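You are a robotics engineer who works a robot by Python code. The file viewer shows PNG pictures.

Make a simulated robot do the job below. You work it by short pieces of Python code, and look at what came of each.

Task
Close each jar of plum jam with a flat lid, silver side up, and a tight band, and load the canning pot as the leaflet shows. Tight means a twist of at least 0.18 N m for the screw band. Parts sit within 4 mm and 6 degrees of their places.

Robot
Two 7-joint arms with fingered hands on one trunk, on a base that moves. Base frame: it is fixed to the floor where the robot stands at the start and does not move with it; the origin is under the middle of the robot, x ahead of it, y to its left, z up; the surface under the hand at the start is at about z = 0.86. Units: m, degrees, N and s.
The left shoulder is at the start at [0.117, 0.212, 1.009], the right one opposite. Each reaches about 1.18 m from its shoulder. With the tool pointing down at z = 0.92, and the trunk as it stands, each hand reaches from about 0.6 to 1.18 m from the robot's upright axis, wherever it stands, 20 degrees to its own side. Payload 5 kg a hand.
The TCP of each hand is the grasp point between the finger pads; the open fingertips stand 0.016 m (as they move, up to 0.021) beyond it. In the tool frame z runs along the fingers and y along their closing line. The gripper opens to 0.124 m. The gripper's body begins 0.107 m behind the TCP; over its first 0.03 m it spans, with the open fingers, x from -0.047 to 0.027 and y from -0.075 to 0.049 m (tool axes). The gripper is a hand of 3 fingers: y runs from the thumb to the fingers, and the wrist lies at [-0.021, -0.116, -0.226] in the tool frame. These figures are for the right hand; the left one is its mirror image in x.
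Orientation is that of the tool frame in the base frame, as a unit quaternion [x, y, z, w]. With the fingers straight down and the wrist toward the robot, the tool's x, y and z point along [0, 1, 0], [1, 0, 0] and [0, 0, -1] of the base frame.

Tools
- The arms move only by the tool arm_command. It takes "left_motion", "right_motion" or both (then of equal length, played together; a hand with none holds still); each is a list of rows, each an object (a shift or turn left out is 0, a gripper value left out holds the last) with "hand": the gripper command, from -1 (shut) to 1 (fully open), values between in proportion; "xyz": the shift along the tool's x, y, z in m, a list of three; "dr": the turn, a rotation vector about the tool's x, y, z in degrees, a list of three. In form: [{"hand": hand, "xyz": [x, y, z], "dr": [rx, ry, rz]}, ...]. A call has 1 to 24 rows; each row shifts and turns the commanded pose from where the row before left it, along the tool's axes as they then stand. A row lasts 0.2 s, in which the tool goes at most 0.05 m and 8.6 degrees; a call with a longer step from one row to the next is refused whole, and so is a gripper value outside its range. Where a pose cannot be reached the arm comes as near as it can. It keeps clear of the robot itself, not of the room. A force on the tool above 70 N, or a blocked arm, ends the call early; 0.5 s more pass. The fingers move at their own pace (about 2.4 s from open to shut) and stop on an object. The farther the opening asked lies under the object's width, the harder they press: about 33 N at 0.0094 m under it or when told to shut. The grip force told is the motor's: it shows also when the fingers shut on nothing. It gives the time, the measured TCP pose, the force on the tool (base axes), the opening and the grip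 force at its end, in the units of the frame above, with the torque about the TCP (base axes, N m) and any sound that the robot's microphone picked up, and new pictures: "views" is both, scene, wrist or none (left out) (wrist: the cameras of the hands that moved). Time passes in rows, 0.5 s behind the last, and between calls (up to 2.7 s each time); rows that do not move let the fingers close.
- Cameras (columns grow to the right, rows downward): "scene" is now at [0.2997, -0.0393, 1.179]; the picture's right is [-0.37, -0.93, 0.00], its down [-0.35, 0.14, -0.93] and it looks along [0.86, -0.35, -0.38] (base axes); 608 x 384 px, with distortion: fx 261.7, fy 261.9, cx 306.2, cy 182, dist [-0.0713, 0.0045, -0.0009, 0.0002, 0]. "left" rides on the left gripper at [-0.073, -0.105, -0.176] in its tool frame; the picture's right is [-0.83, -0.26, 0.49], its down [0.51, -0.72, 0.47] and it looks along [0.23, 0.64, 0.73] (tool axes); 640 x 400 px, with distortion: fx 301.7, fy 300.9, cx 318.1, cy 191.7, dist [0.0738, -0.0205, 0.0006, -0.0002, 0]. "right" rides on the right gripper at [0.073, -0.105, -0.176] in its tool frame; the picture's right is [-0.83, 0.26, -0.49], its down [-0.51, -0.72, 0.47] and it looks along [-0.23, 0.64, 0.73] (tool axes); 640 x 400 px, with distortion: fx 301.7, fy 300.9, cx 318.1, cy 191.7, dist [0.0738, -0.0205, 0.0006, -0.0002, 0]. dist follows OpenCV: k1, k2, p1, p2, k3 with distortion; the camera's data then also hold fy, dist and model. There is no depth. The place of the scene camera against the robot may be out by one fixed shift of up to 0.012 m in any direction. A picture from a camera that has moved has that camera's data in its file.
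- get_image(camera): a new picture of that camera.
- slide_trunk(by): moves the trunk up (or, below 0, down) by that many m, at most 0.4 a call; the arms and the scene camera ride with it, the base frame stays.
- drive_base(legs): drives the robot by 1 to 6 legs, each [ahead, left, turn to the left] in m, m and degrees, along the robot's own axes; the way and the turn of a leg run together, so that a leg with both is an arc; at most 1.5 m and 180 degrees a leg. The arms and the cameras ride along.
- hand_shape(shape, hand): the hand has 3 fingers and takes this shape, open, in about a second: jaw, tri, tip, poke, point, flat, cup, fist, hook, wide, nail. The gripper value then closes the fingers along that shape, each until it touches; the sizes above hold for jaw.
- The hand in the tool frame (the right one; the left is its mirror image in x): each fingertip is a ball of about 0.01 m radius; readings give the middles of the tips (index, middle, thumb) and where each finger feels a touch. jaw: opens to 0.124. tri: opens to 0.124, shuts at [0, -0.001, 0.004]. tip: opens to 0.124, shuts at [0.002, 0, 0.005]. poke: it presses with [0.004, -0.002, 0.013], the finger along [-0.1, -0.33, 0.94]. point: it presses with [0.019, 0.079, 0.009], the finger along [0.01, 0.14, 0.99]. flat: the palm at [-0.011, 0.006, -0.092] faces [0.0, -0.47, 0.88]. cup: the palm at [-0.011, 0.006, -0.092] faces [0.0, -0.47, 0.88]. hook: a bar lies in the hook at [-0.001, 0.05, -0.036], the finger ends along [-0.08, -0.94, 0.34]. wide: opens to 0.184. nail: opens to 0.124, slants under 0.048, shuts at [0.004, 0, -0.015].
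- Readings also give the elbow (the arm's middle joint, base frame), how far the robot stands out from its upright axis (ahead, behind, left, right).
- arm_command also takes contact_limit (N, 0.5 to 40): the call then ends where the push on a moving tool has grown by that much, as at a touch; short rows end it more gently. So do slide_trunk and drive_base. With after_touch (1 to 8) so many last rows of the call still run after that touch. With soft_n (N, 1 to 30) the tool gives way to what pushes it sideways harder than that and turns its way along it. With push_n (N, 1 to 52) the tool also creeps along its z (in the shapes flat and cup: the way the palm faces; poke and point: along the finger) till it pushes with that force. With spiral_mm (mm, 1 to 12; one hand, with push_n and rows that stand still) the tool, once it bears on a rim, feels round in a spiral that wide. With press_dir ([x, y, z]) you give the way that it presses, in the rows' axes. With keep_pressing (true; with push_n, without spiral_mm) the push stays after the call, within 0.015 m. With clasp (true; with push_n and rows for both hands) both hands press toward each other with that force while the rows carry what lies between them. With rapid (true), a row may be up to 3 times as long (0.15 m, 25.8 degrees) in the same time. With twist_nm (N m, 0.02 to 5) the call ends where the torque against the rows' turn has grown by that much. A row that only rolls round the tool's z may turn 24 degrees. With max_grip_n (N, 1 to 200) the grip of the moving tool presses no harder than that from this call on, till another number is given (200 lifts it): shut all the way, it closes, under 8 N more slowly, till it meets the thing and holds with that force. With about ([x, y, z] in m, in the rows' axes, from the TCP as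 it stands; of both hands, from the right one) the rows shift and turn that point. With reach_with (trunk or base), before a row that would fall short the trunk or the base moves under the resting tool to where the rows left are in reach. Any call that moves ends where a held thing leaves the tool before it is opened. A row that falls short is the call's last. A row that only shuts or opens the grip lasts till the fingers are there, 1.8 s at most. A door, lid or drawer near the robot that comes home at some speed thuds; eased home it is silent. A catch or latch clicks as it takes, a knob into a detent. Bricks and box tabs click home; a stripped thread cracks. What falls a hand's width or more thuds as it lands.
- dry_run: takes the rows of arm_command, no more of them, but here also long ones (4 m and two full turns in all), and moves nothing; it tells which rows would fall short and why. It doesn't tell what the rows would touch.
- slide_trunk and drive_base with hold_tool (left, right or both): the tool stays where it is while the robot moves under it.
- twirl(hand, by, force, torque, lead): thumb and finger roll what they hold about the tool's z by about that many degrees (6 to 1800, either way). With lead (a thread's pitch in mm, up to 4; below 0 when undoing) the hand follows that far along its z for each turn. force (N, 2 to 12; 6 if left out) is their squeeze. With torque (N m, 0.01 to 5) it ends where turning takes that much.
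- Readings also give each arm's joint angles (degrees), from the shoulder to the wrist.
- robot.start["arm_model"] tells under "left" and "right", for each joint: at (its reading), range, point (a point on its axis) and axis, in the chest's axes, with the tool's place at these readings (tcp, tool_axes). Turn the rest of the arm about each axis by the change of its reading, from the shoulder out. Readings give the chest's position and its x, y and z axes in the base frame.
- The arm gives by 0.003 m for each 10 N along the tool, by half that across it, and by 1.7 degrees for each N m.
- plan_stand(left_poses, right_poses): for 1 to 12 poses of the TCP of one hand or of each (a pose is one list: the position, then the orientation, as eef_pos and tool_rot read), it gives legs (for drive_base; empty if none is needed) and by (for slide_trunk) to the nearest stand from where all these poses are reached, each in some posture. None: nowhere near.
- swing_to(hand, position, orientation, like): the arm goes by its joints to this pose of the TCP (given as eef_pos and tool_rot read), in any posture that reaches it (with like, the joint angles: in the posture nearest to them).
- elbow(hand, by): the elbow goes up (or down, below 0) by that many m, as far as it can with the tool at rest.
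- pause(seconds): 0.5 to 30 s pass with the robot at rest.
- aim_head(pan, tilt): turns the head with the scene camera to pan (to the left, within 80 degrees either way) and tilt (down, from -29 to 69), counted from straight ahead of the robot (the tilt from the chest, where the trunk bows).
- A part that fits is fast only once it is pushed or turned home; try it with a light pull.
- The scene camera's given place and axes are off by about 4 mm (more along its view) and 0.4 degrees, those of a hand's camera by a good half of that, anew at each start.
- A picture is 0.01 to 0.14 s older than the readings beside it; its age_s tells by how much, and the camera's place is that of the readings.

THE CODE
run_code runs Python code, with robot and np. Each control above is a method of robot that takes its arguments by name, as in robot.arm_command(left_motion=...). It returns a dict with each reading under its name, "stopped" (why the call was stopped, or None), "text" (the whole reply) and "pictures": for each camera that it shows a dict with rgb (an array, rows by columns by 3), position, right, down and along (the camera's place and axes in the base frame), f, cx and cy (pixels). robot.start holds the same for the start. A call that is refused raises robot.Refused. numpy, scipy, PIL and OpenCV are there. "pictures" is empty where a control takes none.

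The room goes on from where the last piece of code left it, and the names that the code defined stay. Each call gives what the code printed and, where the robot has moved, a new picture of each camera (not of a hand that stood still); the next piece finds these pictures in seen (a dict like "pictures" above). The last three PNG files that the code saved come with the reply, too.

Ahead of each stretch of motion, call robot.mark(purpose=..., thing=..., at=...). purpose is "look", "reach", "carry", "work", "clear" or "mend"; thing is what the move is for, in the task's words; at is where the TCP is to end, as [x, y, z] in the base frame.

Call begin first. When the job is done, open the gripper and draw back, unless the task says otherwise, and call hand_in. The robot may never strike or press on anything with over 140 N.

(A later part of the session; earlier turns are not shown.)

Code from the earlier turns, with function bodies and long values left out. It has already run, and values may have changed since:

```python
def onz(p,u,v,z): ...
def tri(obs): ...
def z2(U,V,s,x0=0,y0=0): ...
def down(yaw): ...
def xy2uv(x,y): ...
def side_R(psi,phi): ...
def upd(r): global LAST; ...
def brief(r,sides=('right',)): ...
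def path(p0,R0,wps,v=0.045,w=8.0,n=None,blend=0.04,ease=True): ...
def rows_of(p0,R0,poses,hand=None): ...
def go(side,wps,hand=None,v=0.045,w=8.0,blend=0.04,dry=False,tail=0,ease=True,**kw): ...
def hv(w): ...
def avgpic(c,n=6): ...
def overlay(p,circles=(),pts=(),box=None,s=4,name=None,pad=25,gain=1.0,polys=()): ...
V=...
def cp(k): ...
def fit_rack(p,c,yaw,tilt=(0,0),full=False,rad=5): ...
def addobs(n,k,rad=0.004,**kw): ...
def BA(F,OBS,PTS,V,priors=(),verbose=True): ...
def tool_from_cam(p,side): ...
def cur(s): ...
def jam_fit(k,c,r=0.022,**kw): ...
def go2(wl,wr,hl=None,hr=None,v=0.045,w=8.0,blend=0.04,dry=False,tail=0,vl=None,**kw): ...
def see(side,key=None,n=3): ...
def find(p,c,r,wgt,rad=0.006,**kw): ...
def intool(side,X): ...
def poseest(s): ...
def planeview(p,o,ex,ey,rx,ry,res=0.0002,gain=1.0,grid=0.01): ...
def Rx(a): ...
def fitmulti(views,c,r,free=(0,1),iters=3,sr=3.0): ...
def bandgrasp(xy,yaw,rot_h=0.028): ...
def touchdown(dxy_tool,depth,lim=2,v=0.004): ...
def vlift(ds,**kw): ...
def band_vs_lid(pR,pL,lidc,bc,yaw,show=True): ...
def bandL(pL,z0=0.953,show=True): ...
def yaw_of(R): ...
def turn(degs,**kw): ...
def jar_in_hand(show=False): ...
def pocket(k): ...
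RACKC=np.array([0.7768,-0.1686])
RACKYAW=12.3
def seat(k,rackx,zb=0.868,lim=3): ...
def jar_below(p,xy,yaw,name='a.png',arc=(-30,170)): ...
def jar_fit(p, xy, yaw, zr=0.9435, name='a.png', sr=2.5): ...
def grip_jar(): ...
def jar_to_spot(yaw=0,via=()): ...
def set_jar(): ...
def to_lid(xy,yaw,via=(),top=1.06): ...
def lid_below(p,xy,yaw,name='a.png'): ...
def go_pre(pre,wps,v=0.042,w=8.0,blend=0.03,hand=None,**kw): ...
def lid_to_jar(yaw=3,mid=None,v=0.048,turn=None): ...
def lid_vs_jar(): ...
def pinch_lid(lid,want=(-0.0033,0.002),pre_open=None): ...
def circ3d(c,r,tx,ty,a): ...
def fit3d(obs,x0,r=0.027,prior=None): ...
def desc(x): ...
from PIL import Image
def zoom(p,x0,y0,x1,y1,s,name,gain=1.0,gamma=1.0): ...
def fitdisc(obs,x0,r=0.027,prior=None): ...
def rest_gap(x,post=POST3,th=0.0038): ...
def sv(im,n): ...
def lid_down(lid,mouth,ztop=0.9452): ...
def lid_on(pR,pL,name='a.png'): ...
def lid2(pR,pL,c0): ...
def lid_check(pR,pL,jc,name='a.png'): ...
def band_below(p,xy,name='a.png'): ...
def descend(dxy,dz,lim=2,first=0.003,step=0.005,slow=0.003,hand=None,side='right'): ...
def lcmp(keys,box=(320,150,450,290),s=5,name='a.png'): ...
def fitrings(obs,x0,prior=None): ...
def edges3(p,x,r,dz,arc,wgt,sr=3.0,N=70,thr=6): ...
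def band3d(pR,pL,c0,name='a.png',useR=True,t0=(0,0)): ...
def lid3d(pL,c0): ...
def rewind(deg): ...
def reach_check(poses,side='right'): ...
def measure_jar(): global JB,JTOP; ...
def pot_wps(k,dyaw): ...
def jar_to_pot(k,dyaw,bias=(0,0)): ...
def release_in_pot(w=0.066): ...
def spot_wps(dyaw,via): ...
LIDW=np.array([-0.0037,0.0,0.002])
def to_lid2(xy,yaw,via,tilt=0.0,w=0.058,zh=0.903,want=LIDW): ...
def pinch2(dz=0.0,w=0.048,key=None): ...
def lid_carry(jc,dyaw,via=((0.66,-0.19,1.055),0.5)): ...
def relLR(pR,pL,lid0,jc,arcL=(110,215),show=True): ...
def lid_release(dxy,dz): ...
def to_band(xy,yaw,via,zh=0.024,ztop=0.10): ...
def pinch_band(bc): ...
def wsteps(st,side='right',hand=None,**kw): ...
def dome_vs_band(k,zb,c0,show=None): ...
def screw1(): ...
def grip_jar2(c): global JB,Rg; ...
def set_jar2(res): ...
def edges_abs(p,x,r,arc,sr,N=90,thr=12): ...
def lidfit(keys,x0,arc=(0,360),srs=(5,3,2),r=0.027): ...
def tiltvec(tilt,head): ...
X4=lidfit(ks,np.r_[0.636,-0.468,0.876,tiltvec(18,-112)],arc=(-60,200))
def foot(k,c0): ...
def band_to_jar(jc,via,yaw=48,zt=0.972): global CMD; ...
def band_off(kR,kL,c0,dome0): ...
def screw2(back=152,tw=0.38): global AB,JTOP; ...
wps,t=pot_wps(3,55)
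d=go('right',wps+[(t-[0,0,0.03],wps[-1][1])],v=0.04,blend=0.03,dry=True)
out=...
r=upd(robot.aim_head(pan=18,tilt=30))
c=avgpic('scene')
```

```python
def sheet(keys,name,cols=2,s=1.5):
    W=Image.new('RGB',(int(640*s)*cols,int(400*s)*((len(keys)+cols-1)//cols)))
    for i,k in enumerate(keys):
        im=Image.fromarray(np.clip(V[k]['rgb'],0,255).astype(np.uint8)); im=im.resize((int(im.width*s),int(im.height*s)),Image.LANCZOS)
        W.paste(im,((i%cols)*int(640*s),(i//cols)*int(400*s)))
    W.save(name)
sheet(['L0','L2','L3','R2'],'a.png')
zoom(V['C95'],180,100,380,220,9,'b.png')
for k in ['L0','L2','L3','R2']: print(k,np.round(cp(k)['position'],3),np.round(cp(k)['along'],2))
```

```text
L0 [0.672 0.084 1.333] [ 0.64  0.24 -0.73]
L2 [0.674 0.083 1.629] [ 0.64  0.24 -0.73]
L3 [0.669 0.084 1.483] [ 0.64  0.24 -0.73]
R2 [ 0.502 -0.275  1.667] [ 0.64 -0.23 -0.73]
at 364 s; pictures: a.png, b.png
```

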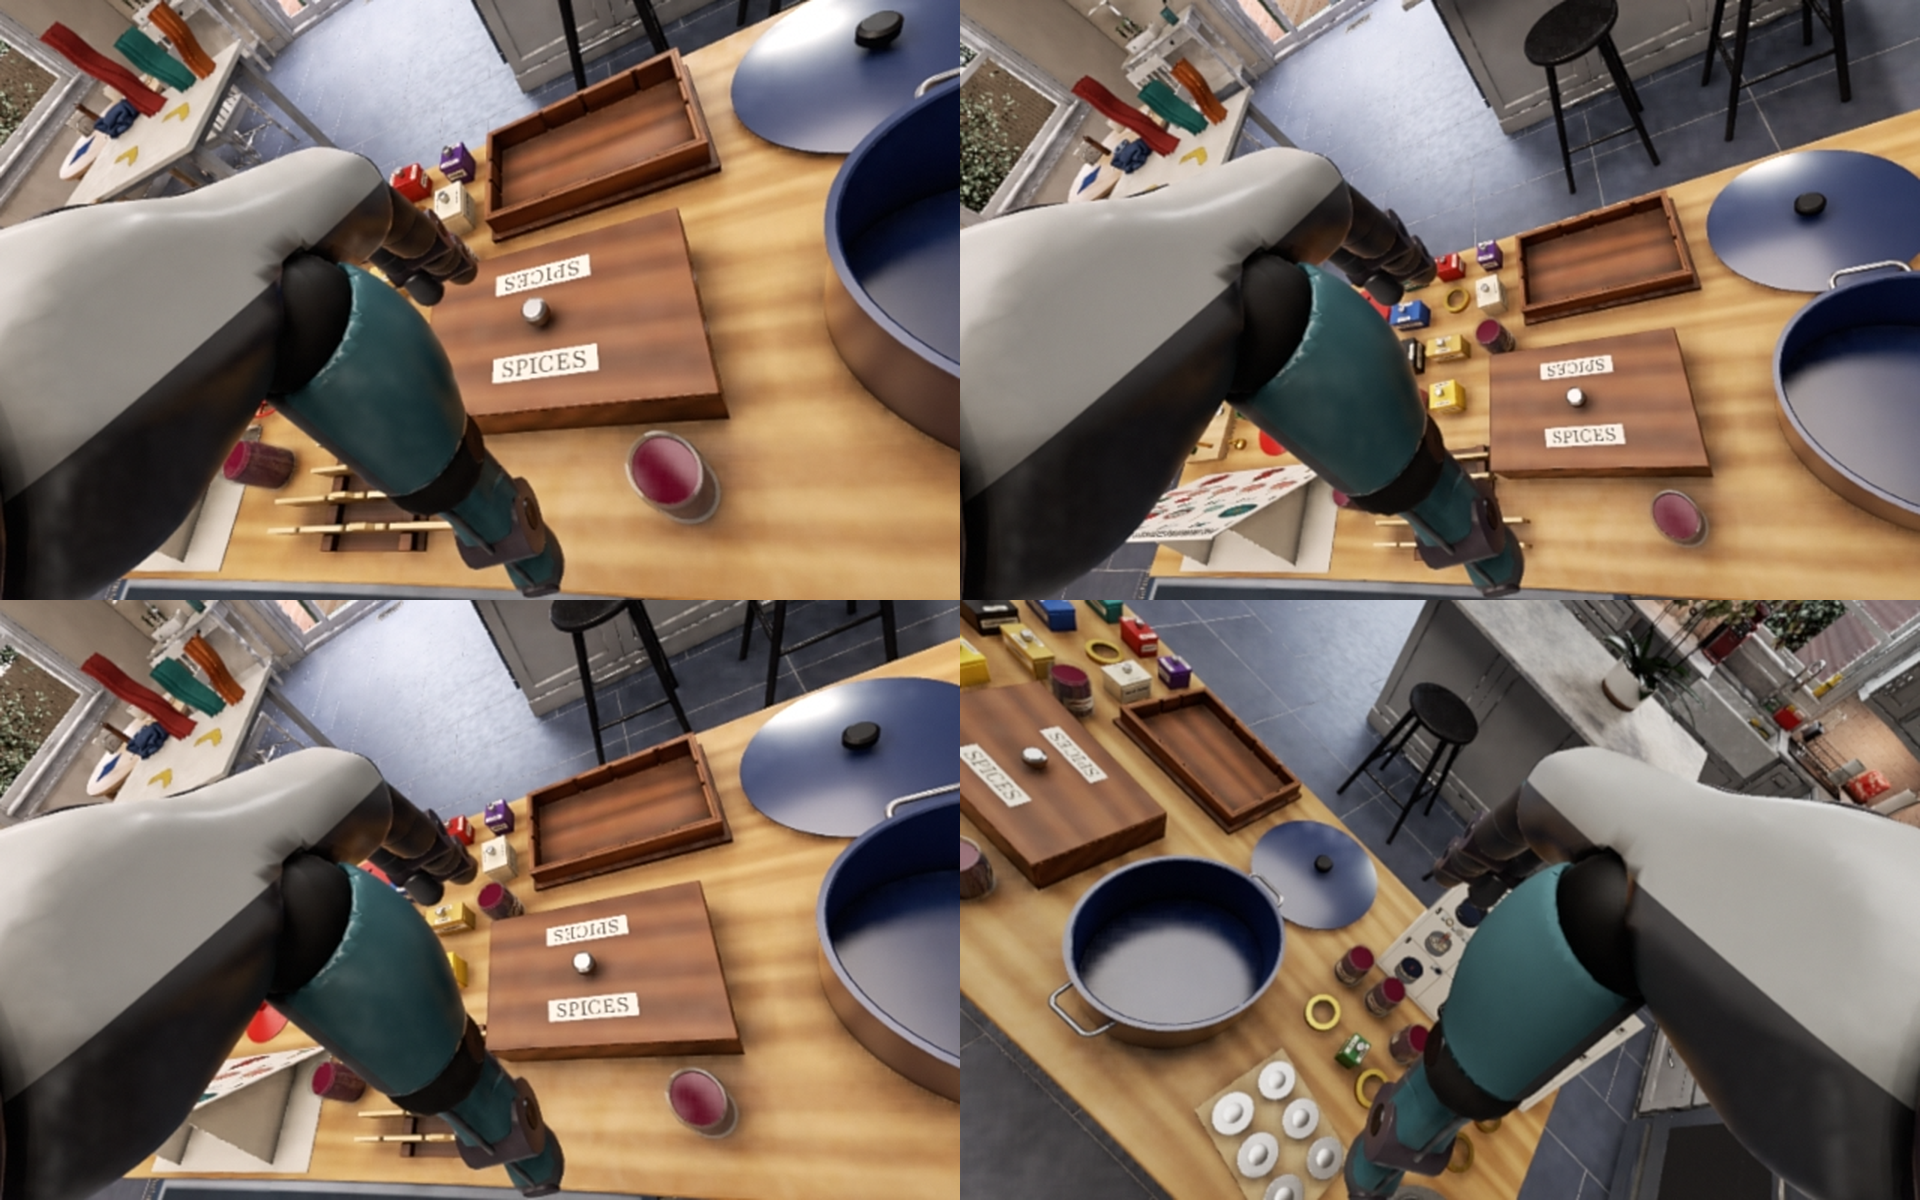

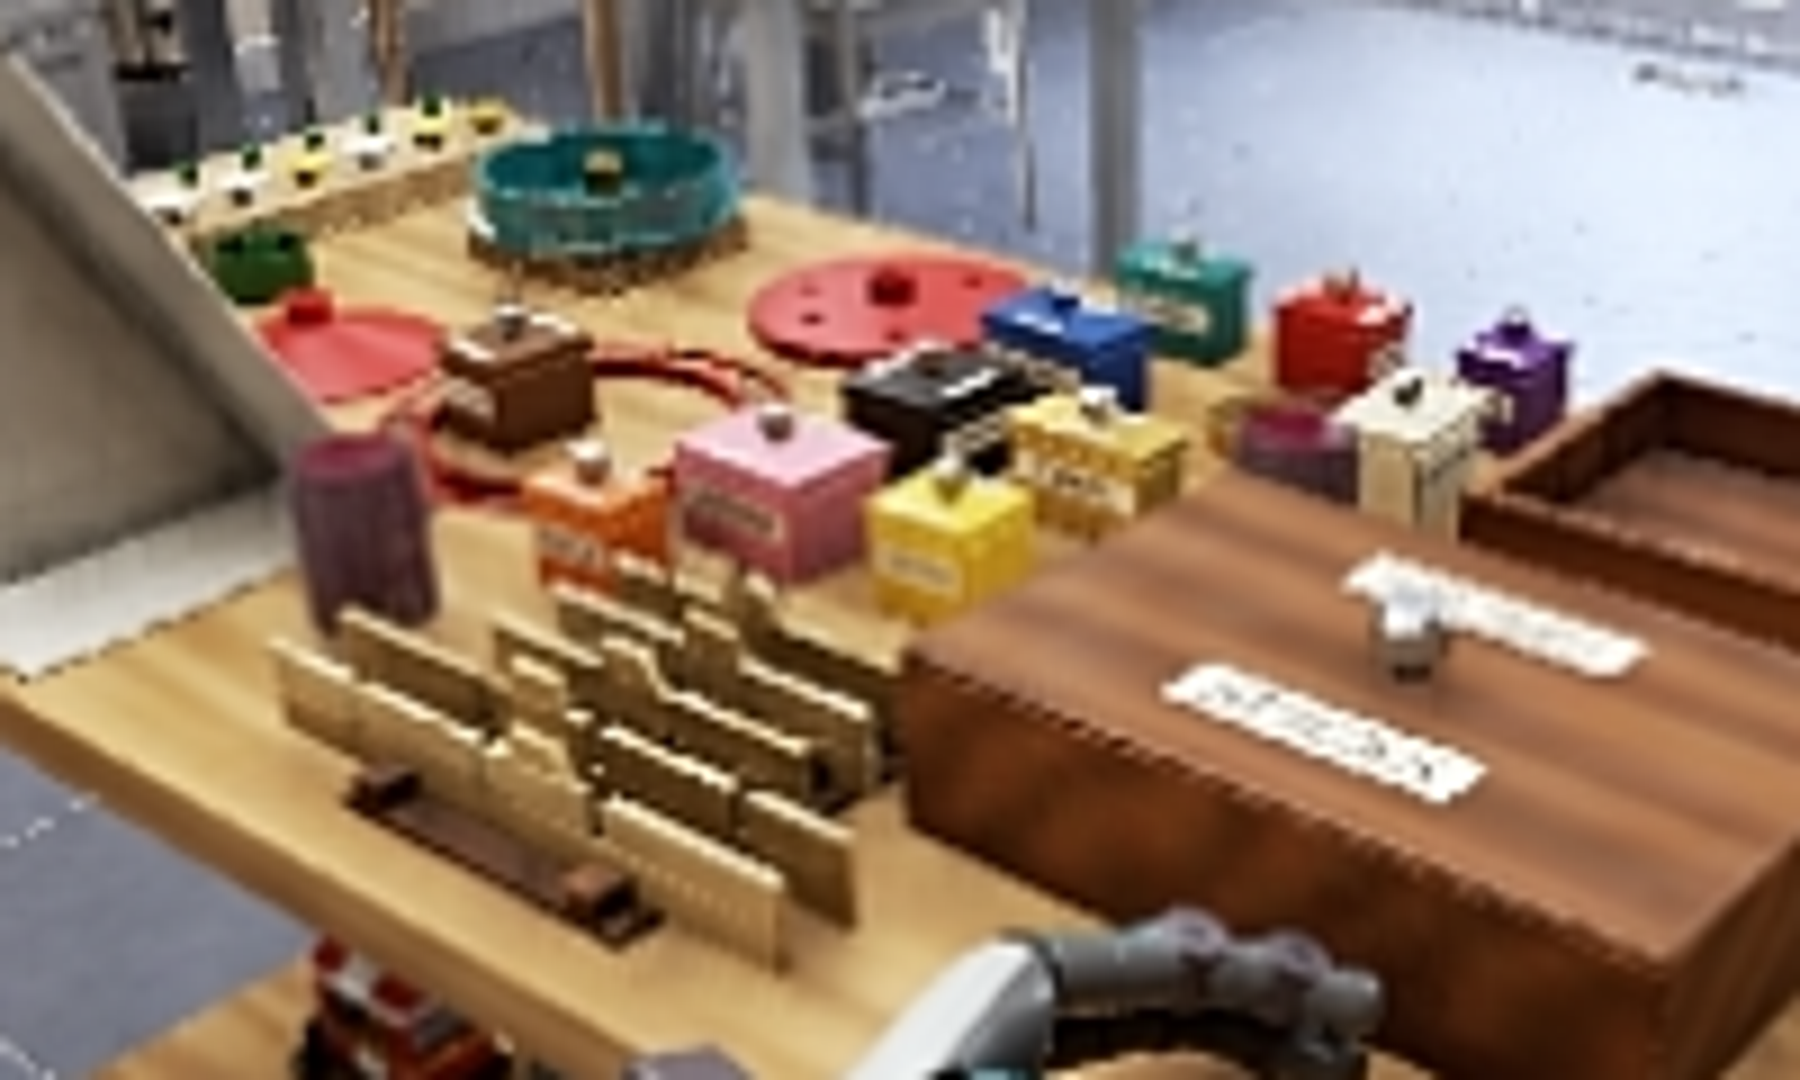

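```python
def T(obs,name=''):
    X,err=tri([(cp(k),u,v) for k,u,v in obs]); print(name,np.round(X,4),'uv',np.round(xy2uv(X[0],X[1]),3),'err',np.round(np.abs(np.array(err)).max(),1)); return X
zoom(V['L2'],260,140,400,300,8,'a.png'); zoom(V['R2'],0,0,180,110,8,'b.png')
W=Image.new('RGB',(1800,1200))
for i,(k,b) in enumerate([('L0',(100,250,250,400)),('L3',(120,250,270,400)),('R77',(330,0,480,150)),('R60',(330,0,480,150)),('R56',(240,0,390,150)),('L3',(260,120,410,270))]):
    im=Image.fromarray(np.clip(V[k]['rgb'],0,255).astype(np.uint8)).crop(b).resize((600,600),Image.BICUBIC); W.paste(im,((i%3)*600,(i//3)*600))
W.save('c.png')
```

```text
at 364 s; pictures: a.png, b.png, c.png
```

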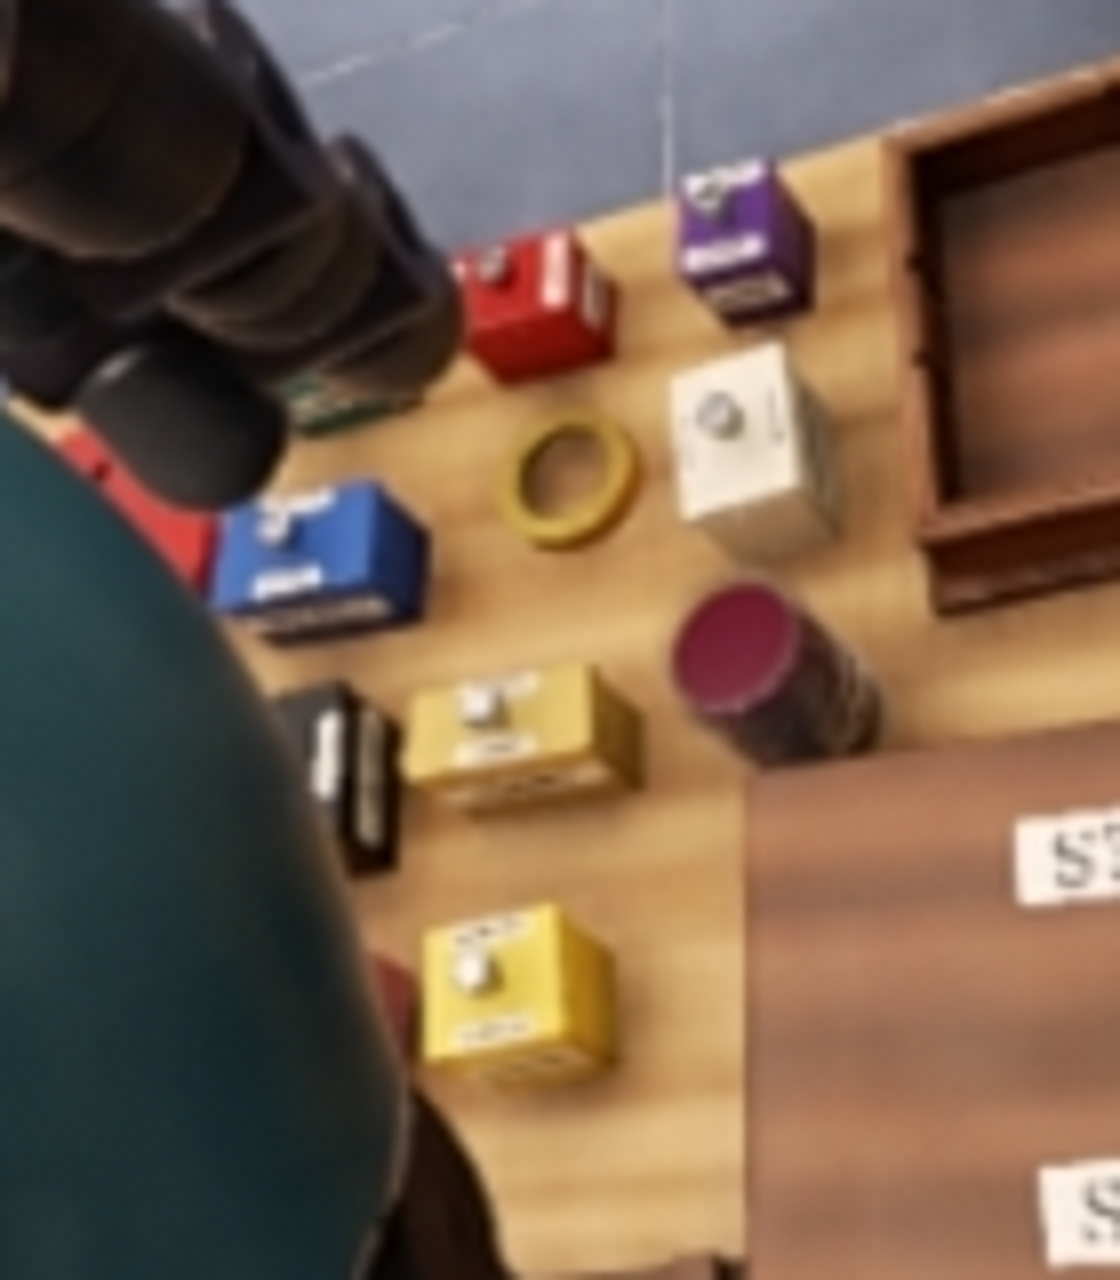

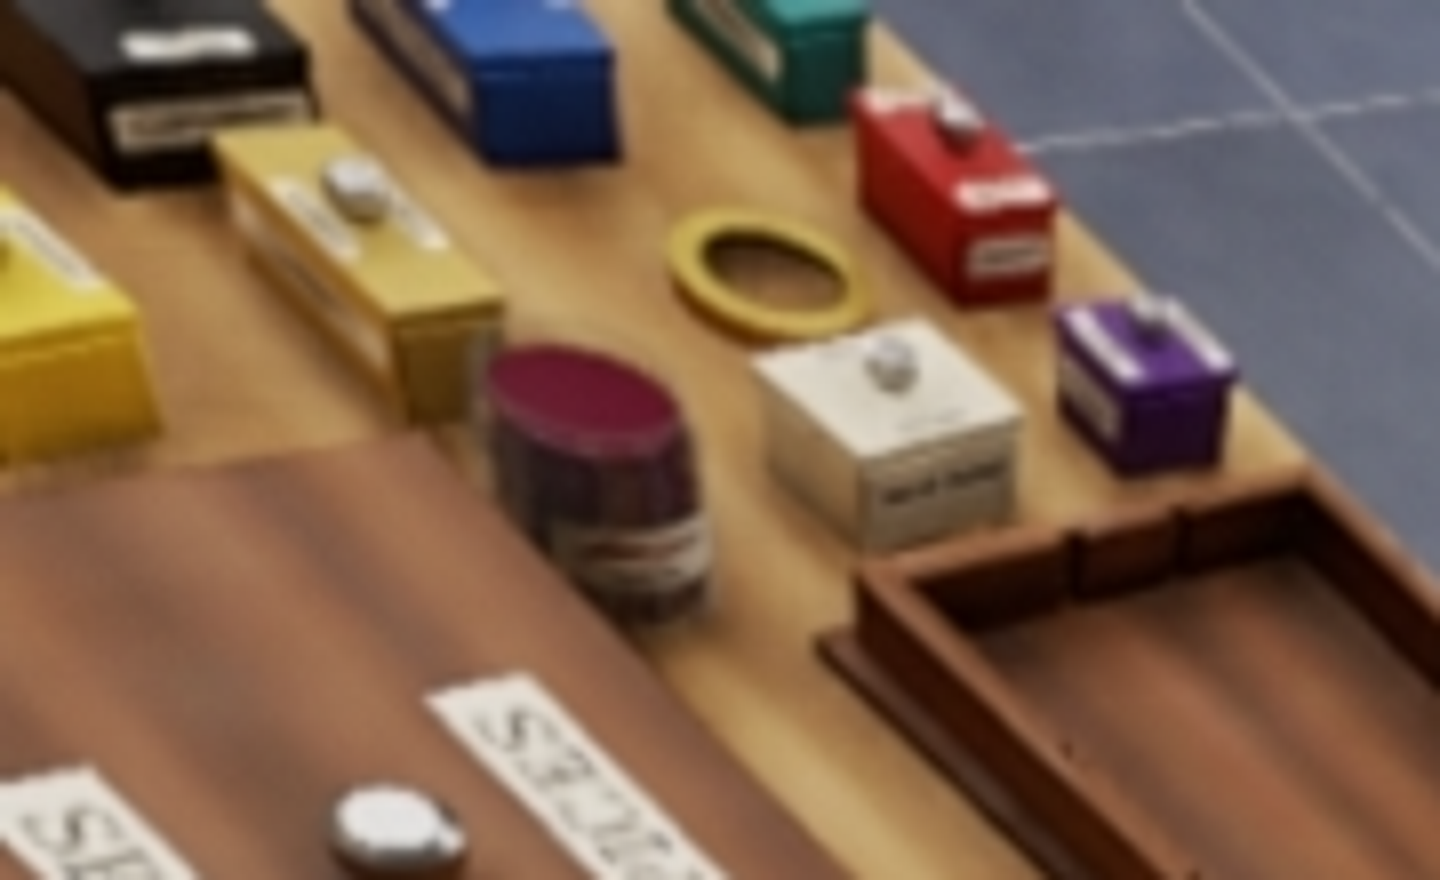

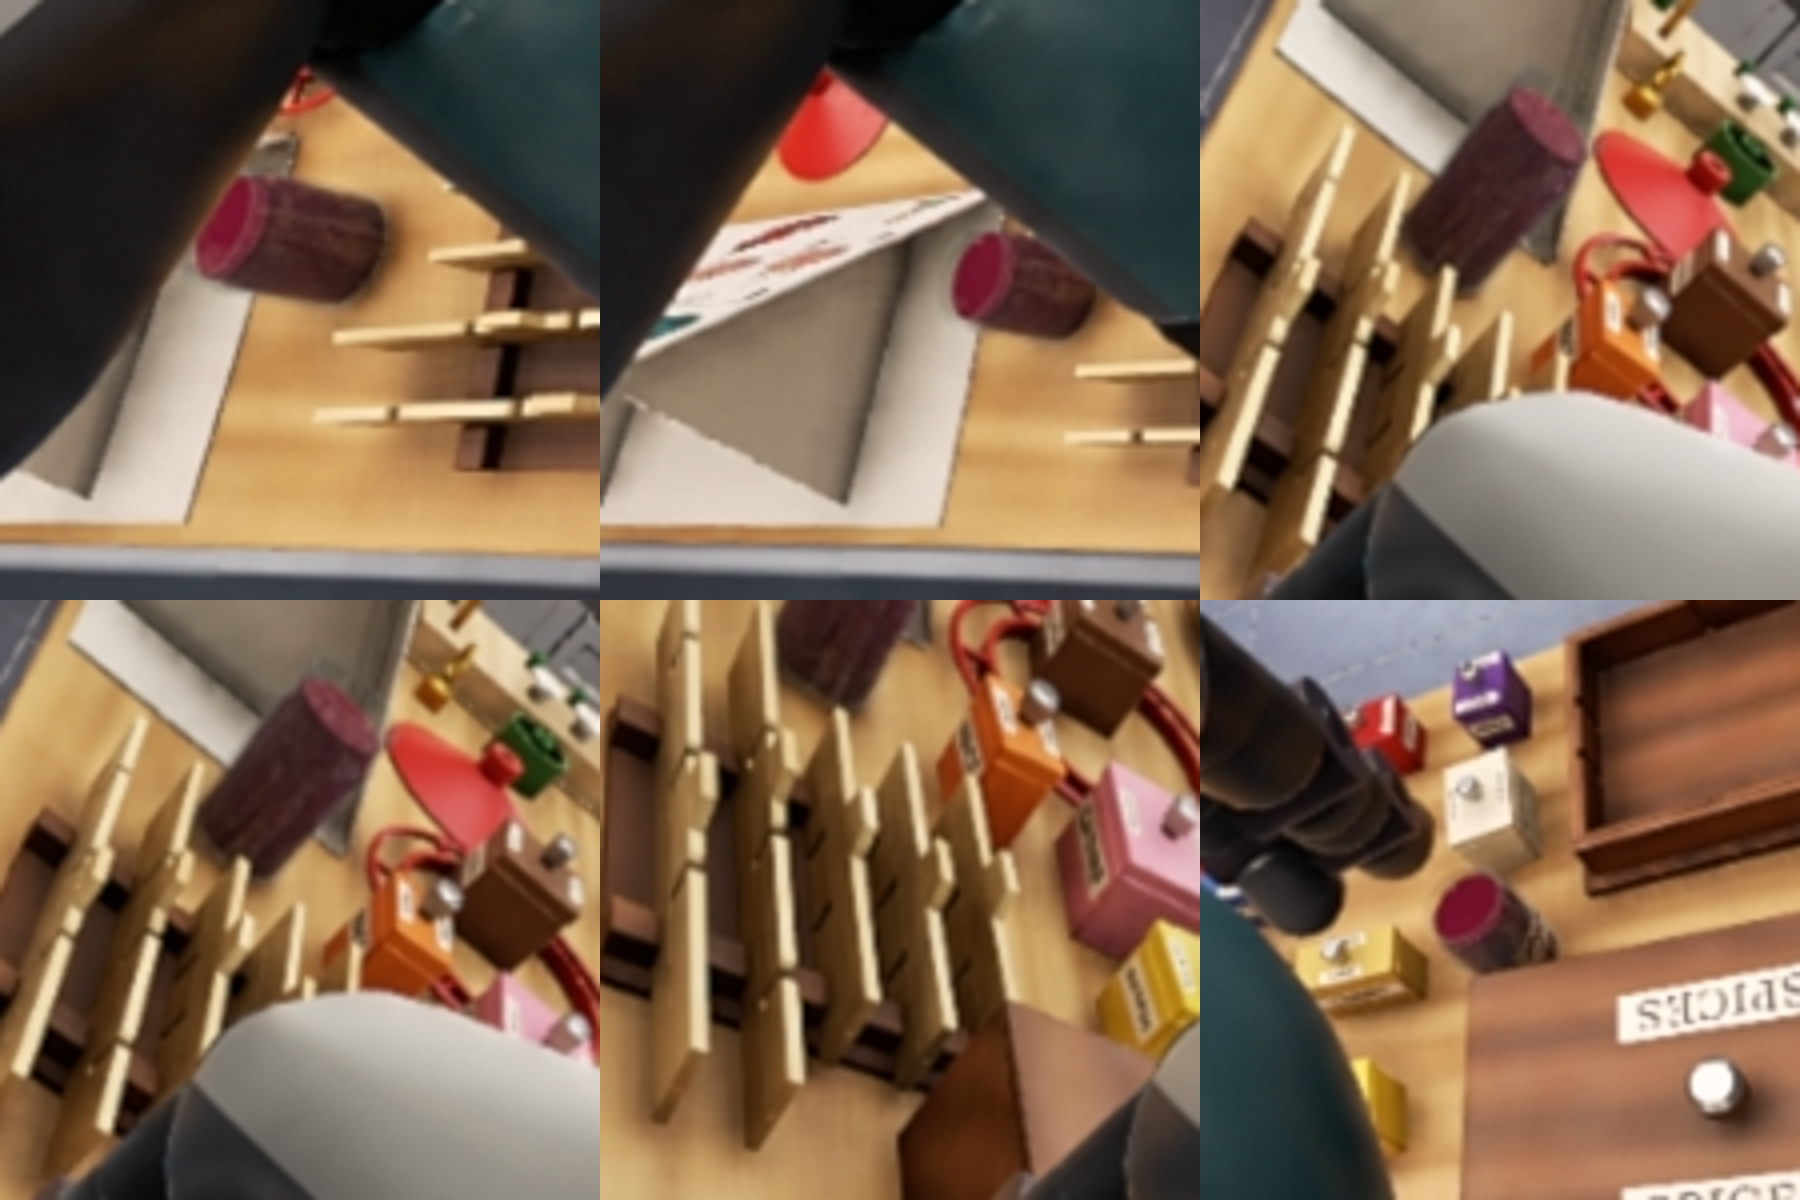

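```python
A=lambda U,Vv:('L2',)+tuple(z2(U,Vv,8,260,140)); B=lambda U,Vv:('R2',)+tuple(z2(U,Vv,8,0,0)); C=lambda U,Vv:('C95',)+tuple(z2(U,Vv,9,180,100))
L0_=lambda U,Vv:('L0',)+tuple(z2(U,Vv,4,100,250)); L3_=lambda U,Vv:('L3',)+tuple(z2(U-600,Vv,4,120,250)); R77=lambda U,Vv:('R77',)+tuple(z2(U-1200,Vv,4,330,0)); L3b=lambda U,Vv:('L3',)+tuple(z2(U-1200,Vv-600,4,260,120)); R56=lambda U,Vv:('R56',)+tuple(z2(U-600,Vv-600,4,240,0))
JL2=T([A(735,645),B(582,392),C(1293,428),L3b(1472,907)],'jar L2 jam')
JL3=T([L0_(222,225),L3_(977,278),R77(1545,130),C(352,458)],'jar L3 jam')
B6=T([A(565,478),B(767,272)],'b6')
for n,o in [('white knob',[A(717,410),B(892,355),C(1408,385)]),('red knob',[A(490,258),B(955,115),C(1345,280)]),('purple knob',[A(712,190),B(1152,310),C(1518,320)]),('ochre knob',[A(480,700),B(350,178),C(1100,400)]),('blue knob',[A(275,518),C(1062,298)]),('orange knob',[C(590,455),R77(1650,308),R56(1042,697)]),
 ('white top1',[A(675,378),B(920,318)]),('white top2',[A(778,342),B(1022,410)]),('white top3',[A(800,490),B(865,455)]),('white top4',[A(690,520),B(755,362)]),
 ('ochre top1',[A(590,662),B(503,298)]),('ochre top2',[A(592,750),B(390,318)]),('red top1',[A(572,228),B(1055,198)]),('red top2',[A(572,305),B(965,215)]),('blue top1',[A(375,480),B(610,50)]),('blue top2',[A(372,580),B(480,65)]),
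 ('box corner',[A(748,772),B(422,432),C(1235,472)])]:
    T(o,n)
for n,k,uv in [('stand near corner','L0',z2(187,522,4,100,250)),('stand near corner','L3',z2(340,524,4,120,250)),('stand far corner','L3',z2(402,200,4,120,250))]:
    X=onz(cp(k),*uv,0.862); print(n,np.round(X,3),np.round(xy2uv(X[0],X[1]),3))
T([L0_(315,416),L3_(1065,437),R77(1347,130),C(275,645)],'divider1 left top'); T([L0_(335,338),L3_(1078,372),R77(1405,177),C(345,612)],'divider2 left top'); T([L0_(432,257),R77(1447,268),C(498,625)],'divider3 left top')
T([C(778,878),R56(697,1048)],'divider1 right top'); T([C(850,830),R56(795,1080)],'divider2 right top'); T([C(620,645),R56(868,795)],'divider3 tab')
X=onz(cp('C95'),535/3,305/3,1.10); print('stand top near corner if z=1.10',np.round(X,3),np.round(xy2uv(X[0],X[1]),3))
```

```text
jar L2 jam [1.1218 0.2461 0.9371] uv [0.987 0.588] err 1.2
jar L3 jam [0.9813 0.6105 0.9348] uv [0.738 0.889] err 1.6
b6 [1.2721 0.2976 0.8768] uv [1.113 0.684] err 0.1
white knob [1.2293 0.2224 0.9185] uv [1.096 0.599] err 0.5
red knob [1.3573 0.2837 0.9187] uv [1.198 0.698] err 0.9
purple knob [1.3237 0.1886 0.9202] uv [1.197 0.597] err 0.8
ochre knob [1.166  0.3484 0.9201] uv [0.996 0.699] err 1.1
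blue knob [1.3054 0.4143 0.9109] uv [1.108 0.805] err 0.7
orange knob [1.0453 0.5365 0.9183] uv [0.823 0.839] err 0.3
white top1 [1.2552 0.231  0.9165] uv [1.118 0.615] err 0.1
white top2 [1.2485 0.1901 0.9113] uv [1.125 0.574] err 0.2
white top3 [1.1878 0.2063 0.9091] uv [1.062 0.571] err 0.5
white top4 [1.1973 0.2483 0.9118] uv [1.058 0.614] err 0.0
ochre top1 [1.1647 0.3046 0.9098] uv [1.009 0.657] err 0.2
ochre top2 [1.1333 0.316  0.9075] uv [0.976 0.658] err 0.1
red top1 [1.3541 0.246  0.9136] uv [1.207 0.661] err 0.2
red top2 [1.3224 0.2595 0.9089] uv [1.173 0.664] err 0.0
blue top1 [1.2945 0.3644 0.9094] uv [1.113 0.754] err 0.4
blue top2 [1.2551 0.3801 0.9054] uv [1.071 0.757] err 0.0
box corner [1.0784 0.2602 0.9342] uv [0.941 0.587] err 0.5
stand near corner [0.889 0.715 0.862] [0.618 0.959]
stand near corner [0.887 0.713 0.862] [0.617 0.957]
stand far corner [1.062 0.657 0.862] [0.8   0.959]
divider1 left top [0.8863 0.5841 0.901 ] uv [0.657 0.834] err 1.3
divider2 left top [0.9158 0.572  0.9018] uv [0.688 0.832] err 1.5
divider3 left top [0.9293 0.5135 0.9011] uv [0.72  0.781] err 1.2
divider1 right top [0.8017 0.3321 0.8993] uv [0.656 0.568] err 0.8
divider2 right top [0.8304 0.3194 0.9021] uv [0.687 0.565] err 1.0
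divider3 tab [0.9104 0.4487 0.9108] uv [0.722 0.713] err 0.6
stand top near corner if z=1.10 [0.995 0.76  1.1  ] [0.704 1.036]
at 364 s; pictures: none, as the robot has not moved
```

```python
p0,R0=cur('right'); R=down(158)@Rx(-0.7); t=np.r_[X4[:2],0.8793]-R@LIDW
wps=[(np.r_[p0[:2],1.07],R0),(np.array([0.66,-0.42,1.04]),down(162)),(np.r_[t[:2],0.965],R),(np.r_[t[:2],0.906],R)]
d=go('right',wps,v=0.046,blend=0.035,dry=True)
if 'every row is in reach' in d['text']:
    robot.mark(purpose='reach',thing='flat lid',at=t.tolist())
    poses=[(p0+[0,0,0.005],R0)]; poses+=path(poses[0][0],R0,wps,0.046,8.0,blend=0.035); rows=rows_of(p0,R0,poses,None); rows[5]['hand']=hv(0.060)
    r=upd(robot.arm_command(right_motion=rows)); brief(r); CMD=wps[-1][0]; print('res',np.round(CMD-poseest('right')[0],4))
    p=see('right','R96')
    X4n=lidfit(['R96'],X4,arc=(150,330),srs=(5,3,2))
    a=np.linspace(0,2*np.pi,120)
    sv(overlay(p,polys=[circ3d(x[:3],0.027,x[3],x[4],a) for x in (X4,X4n)],box=(230,190,390,350),s=6),'a.png')
```

```text
14 rows
every row is in reach
right fingertips at the last pose, as now bent (base frame): [[0.591, -0.461, 0.9], [0.6, -0.438, 0.9], [0.675, -0.486, 0.901]]
t 366.9 stopped: None
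  right [ 0.6338 -0.4697  0.9043] yaw 158.1 tilt 0.6 F [-0.8, 0.2, -0.6] T [0.0, -0.01, 0.0] w 0.0594 gf 0.0
     tips [[0.0084, 0.04, 0.0045], [-0.0165, 0.0402, 0.0054], [0.0003, -0.0404, 0.0045]] q [143.8, 60.3, -124.7, 85.7, -52.9, 103.4, 42.3] elb [0.3382, -0.6138, 1.2356]
  | right joints allow a turn about the tool's z of: [120.0, -220.0]
res [-0.0006  0.0012  0.0016]
[55] 0.47 ('centre', array([ 0.6362, -0.4679,  0.8797]), 'tilt 20.5 downhill heading -127.6', 'low z 0.8702 high z 0.8891')
at 367 s; pictures: scene, right, a.png
```

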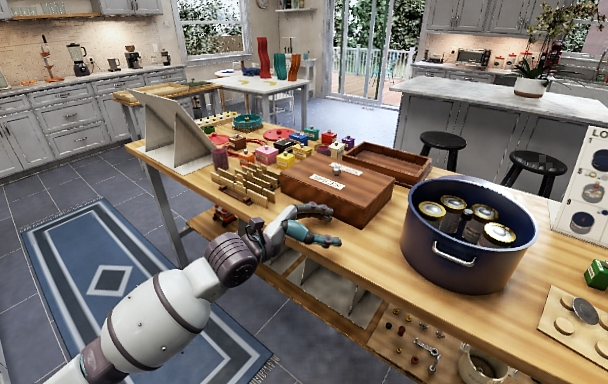

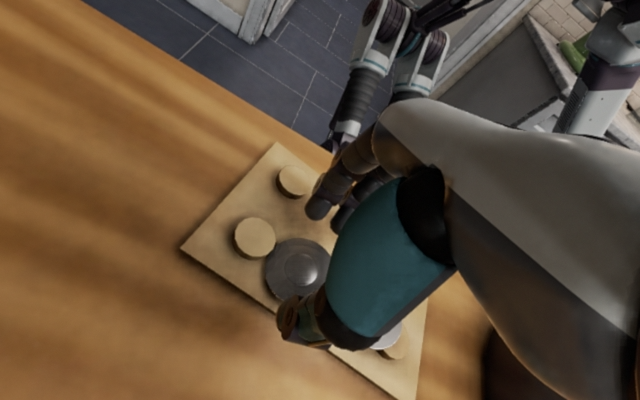

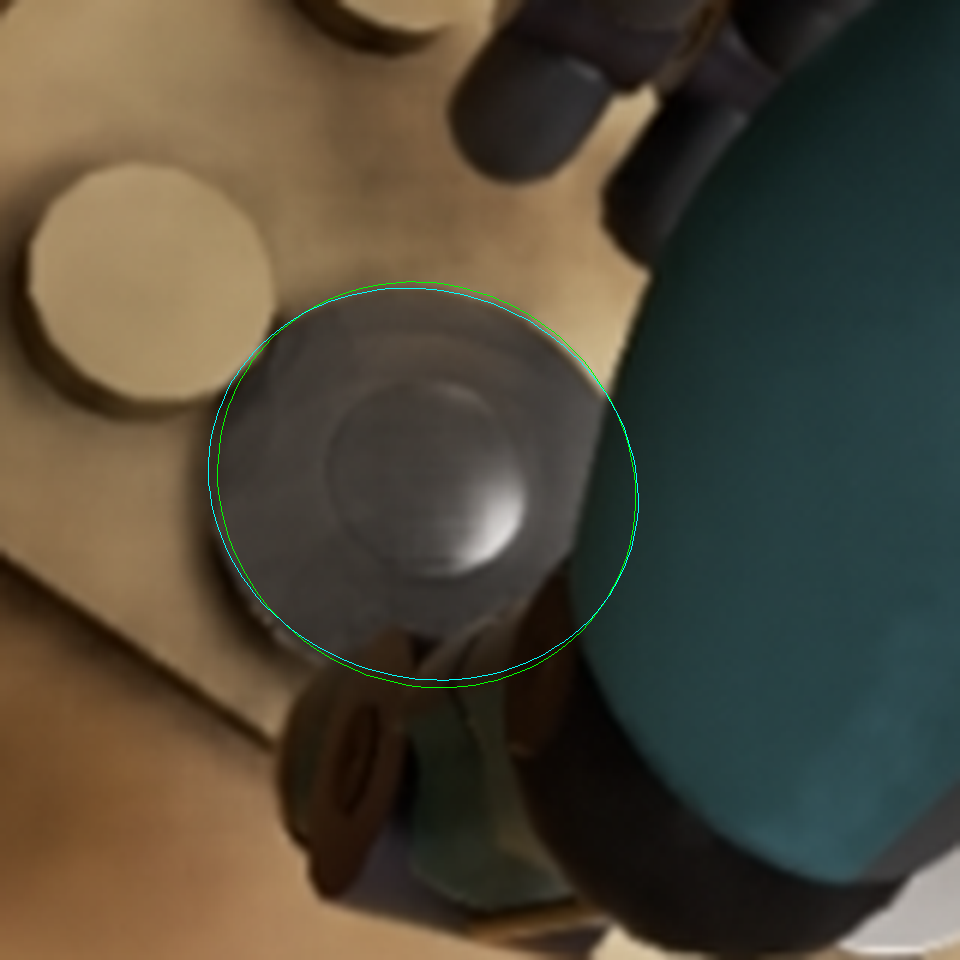

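```python
pl,Rl=cur('left'); print(np.round(pl,4)); print(np.round(Rl,3)); print(np.round(side_R(25,13),3))
def mkside(psi,phi):
    ps,ph=np.radians([psi,phi]); z=np.array([np.cos(ps)*np.cos(ph),np.sin(ps)*np.cos(ph),-np.sin(ph)]); y=np.array([-np.sin(ps),np.cos(ps),0]); return np.c_[np.cross(y,z),y,z]
print(np.round(mkside(14,13),3))
print(np.degrees(np.arctan2(Rl[1,2],Rl[0,2])))
print(np.round(intool('left',np.array([0.7425,0.123,0.895])),4))
```

```text
[0.7444 0.1253 0.8956]
[[-0.095  0.915  0.392]
 [ 0.203  0.403 -0.892]
 [-0.975 -0.005 -0.224]]
[[-0.204 -0.423  0.883]
 [-0.095  0.906  0.412]
 [-0.974  0.    -0.225]]
[[-0.218 -0.242  0.945]
 [-0.054  0.97   0.236]
 [-0.974  0.    -0.225]]
-66.27372812435001
[ 0.0003 -0.0026  0.0015]
at 367 s; pictures: none, as the robot has not moved
```

```python
JL=np.array([0.004,-0.0015,0.003])
RL3=mkside(10,30); gl=np.r_[JL3[:2],0.910]-RL3@JL; zt=RL3[:,2]
wl=[(np.array([0.735,0.135,0.965]),mkside(-62,15)),(np.array([0.80,0.36,1.0]),mkside(-25,24)),(gl-0.135*zt+[0,0,0.01],RL3),(gl-0.08*zt,RL3)]
d=go('left',wl+[(gl,RL3)],v=0.044,blend=0.035,dry=True)
if 'every row is in reach' in d['text']:
    robot.mark(purpose='reach',thing='jar of plum jam',at=gl.tolist())
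    r=go('left',wl,v=0.044,blend=0.035); brief(r,('left',)); CMDL=wl[-1][0]; print('res',np.round(CMDL-poseest('left')[0],4))
    p=see('left','L97')
    overlay(p,circles=[(np.r_[JL3[:2],0.9363],0.0242),(np.r_[JL3[:2],0.9435],0.0265),(np.r_[JL3[:2],0.861],0.029)],s=5,pad=40,name='a.png')
```

```text
17 rows
left hand would fall short: row 6, 7, 8, 9, 10, 11, 12, 13, 14, 15, 16, 17 (row 6: joint 5 at its end (1 is at the shoulder); short by 0.022 m and 4.0 degrees; another posture of the arm reaches the last pose; with reach_with the robot looks for a place from which the rows are in reach)
left fingertips at the last pose, as now bent (base frame): [[0.978, 0.666, 0.919], [0.966, 0.664, 0.9], [0.991, 0.562, 0.913]]
at 367 s; pictures: scene
```

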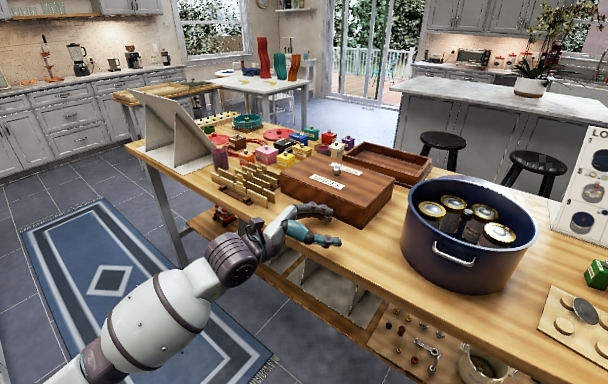

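```python
def try_left(psi,phi,zg=0.910):
    R=mkside(psi,phi); g=np.r_[JL3[:2],zg]-R@JL; zt=R[:,2]
    wl=[(np.array([0.735,0.135,0.965]),mkside(-65,15)),(np.array([0.80,0.36,1.0]),mkside((-66+psi)/2,(13+phi)/2)),(g-0.135*zt+[0,0,0.01],R),(g-0.08*zt,R),(g,R)]
    p0,R0=cur('left'); rows=rows_of(p0,R0,path(p0,R0,wl,0.044,8.0,blend=0.035),None)
    d=robot.dry_run(left_motion=rows[:24]); print(psi,phi,d['text'].split('\n')[0][:170])
for psi in (-30,-20,-10,0):
    for phi in (20,30,40): try_left(psi,phi)
print(np.round([j['range'] for j in robot.start['arm_model']['left']['joints']],0) if 'joints' in robot.start['arm_model']['left'] else robot.start['arm_model']['left'])
sheet(['R77','R74','L3','L2'],'a.png')
```

```text
-30 20 every row is in reach
-30 30 every row is in reach
-30 40 every row is in reach
-20 20 every row is in reach
-20 30 every row is in reach
-20 40 every row is in reach
-10 20 left hand would fall short: row 12, 13, 14, 15, 16, 17, 18 (row 12: joint 5 at its end (1 is at the shoulder); short by 0.024 m and 3.0 degrees; another posture of the ar
-10 30 every row is in reach
-10 40 every row is in reach
0 20 left hand would fall short: row 8, 9, 10, 11, 12, 13, 14, 15, 16, 17 (row 8: joint 5 at its end (1 is at the shoulder); short by 0.015 m and 2.0 degrees; another posture 
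0 30 left hand would fall short: row 8, 9, 10, 11, 12, 13, 14, 15, 16, 17 (row 8: joint 5 at its end (1 is at the shoulder); short by 0.01 m and 2.0 degrees; another posture o
0 40 every row is in reach
{'at': [139.4, 37.09, -54.02, 97.65, -110.36, 109.94, -130.0], 'range': [[-66.0, 170.0], [-23.0, 147.0], [-147.0, 147.0], [2.0, 144.0], [-164.0, 164.0], [-115.0, 115.0], [-172.0, 172.0]], 'point': [[0.02, 0.1279, 0.0], [0.02, 0.2117, 0.0], [0.0945, 0.2983, 0.0869], [0.2637, 0.4771, 0.3168], [0.2538, 0.3937, 0.436], [0.1948, 0.1775, 0.6358], [0.2484, 0.1775, 0.6235]], 'axis': [[0.0, -1.0, 0.0], [-0.7593, 0.0, 0.6507], [-0.519, -0.6031, -0.6057], [0.845, -0.4686, -0.2576], [0.1964, 0.7201, -0.6655], [0.1723, 0.6428, 0.7464], [-0.9744, 0.0001, 0.2248]], 'slides': [False, False, False, False, False, False, False], 'tcp': [0.4285, 0.1561, 0.5375], 'tool_axes': [[0.0001, 1.0, 0.0], [0.766, -0.0001, 0.6429], [0.6429, -0.0001, -0.766]]}
at 367 s; pictures: scene, a.png
```

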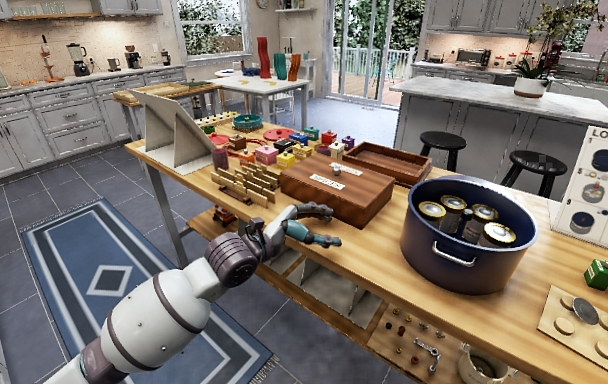

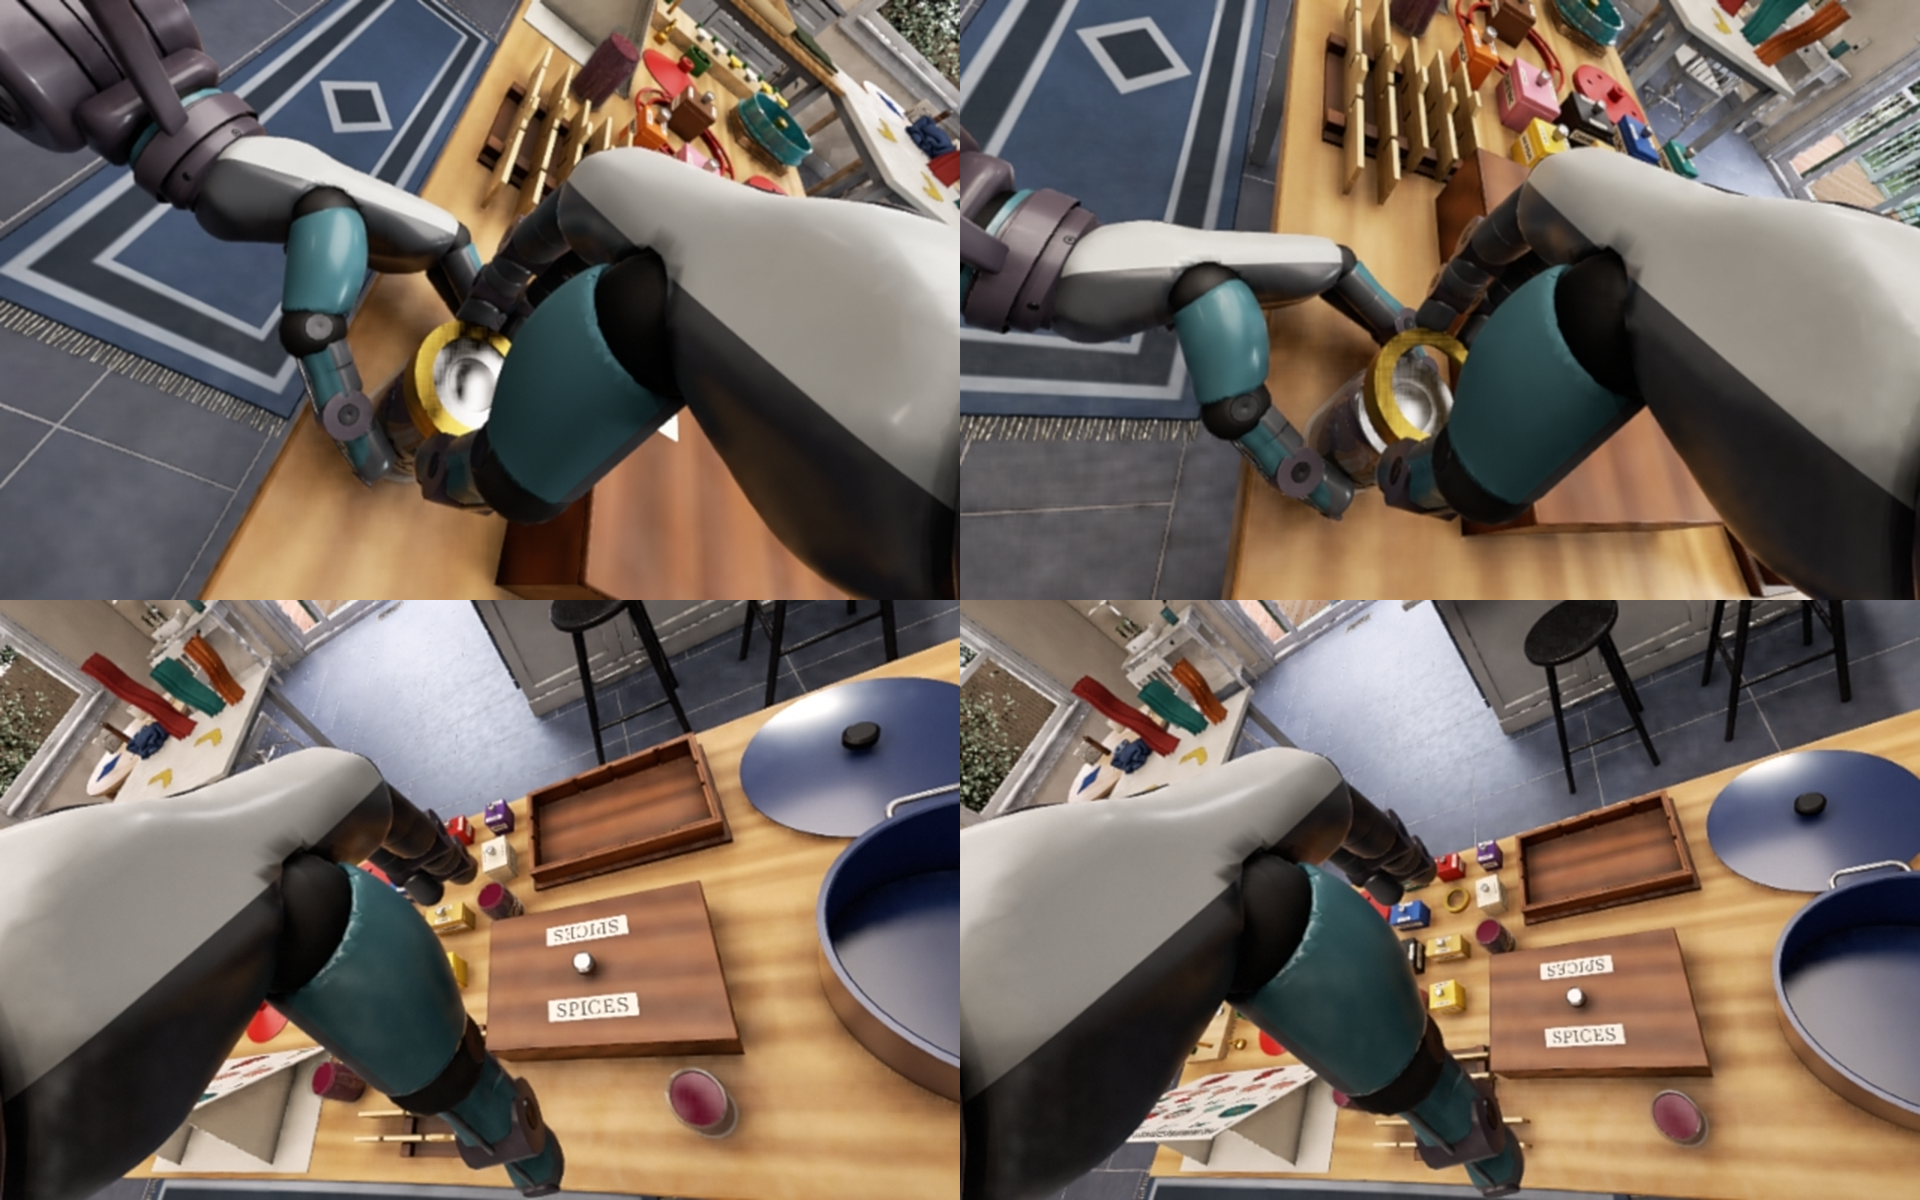

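```python
RL3=mkside(-5,38); gl=np.r_[JL3[:2],0.908]-RL3@JL; zt=RL3[:,2]
wl=[(np.array([0.735,0.135,0.965]),mkside(-65,17)),(np.array([0.80,0.36,1.0]),mkside(-36,28)),(gl-0.14*zt+[0,-0.012,0.005],RL3),(gl-0.08*zt,RL3)]
d=go('left',wl+[(gl,RL3)],v=0.044,blend=0.035,dry=True)
if 'every row is in reach' in d['text']:
    robot.mark(purpose='reach',thing='jar of plum jam',at=gl.tolist())
    r=go('left',wl,hand=hv(0.080),v=0.044,blend=0.035); brief(r,('left',)); CMDL=wl[-1][0]; print('res',np.round(CMDL-poseest('left')[0],4))
    p=see('left','L97')
    overlay(p,circles=[(np.r_[JL3[:2],0.9363],0.0242),(np.r_[JL3[:2],0.9435],0.0265),(np.r_[JL3[:2],0.861],0.029)],s=5,pad=40,name='a.png')
```

```text
17 rows
every row is in reach
left fingertips at the last pose, as now bent (base frame): [[0.993, 0.664, 0.916], [0.978, 0.666, 0.898], [0.978, 0.56, 0.91]]
t 371.0 stopped: None
  left [0.9185 0.6193 0.9634] yaw 85.2 tilt 52.3 F [-0.1, -0.5, 0.0] T [0.04, 0.01, 0.03] w 0.0809 gf 0.0
     tips [[-0.008, 0.0496, 0.0049], [0.0146, 0.0496, 0.005], [0.0, -0.0514, 0.0036]] q [75.3, 56.8, -29.6, 89.0, -164.1, 69.3, -58.6] elb [0.295, 0.6029, 0.9741]
  | left joints allow a turn about the tool's z of: [10.0, -300.0]
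res [-0.0002 -0.0018 -0.0011]
at 371 s; pictures: scene, left, a.png
```

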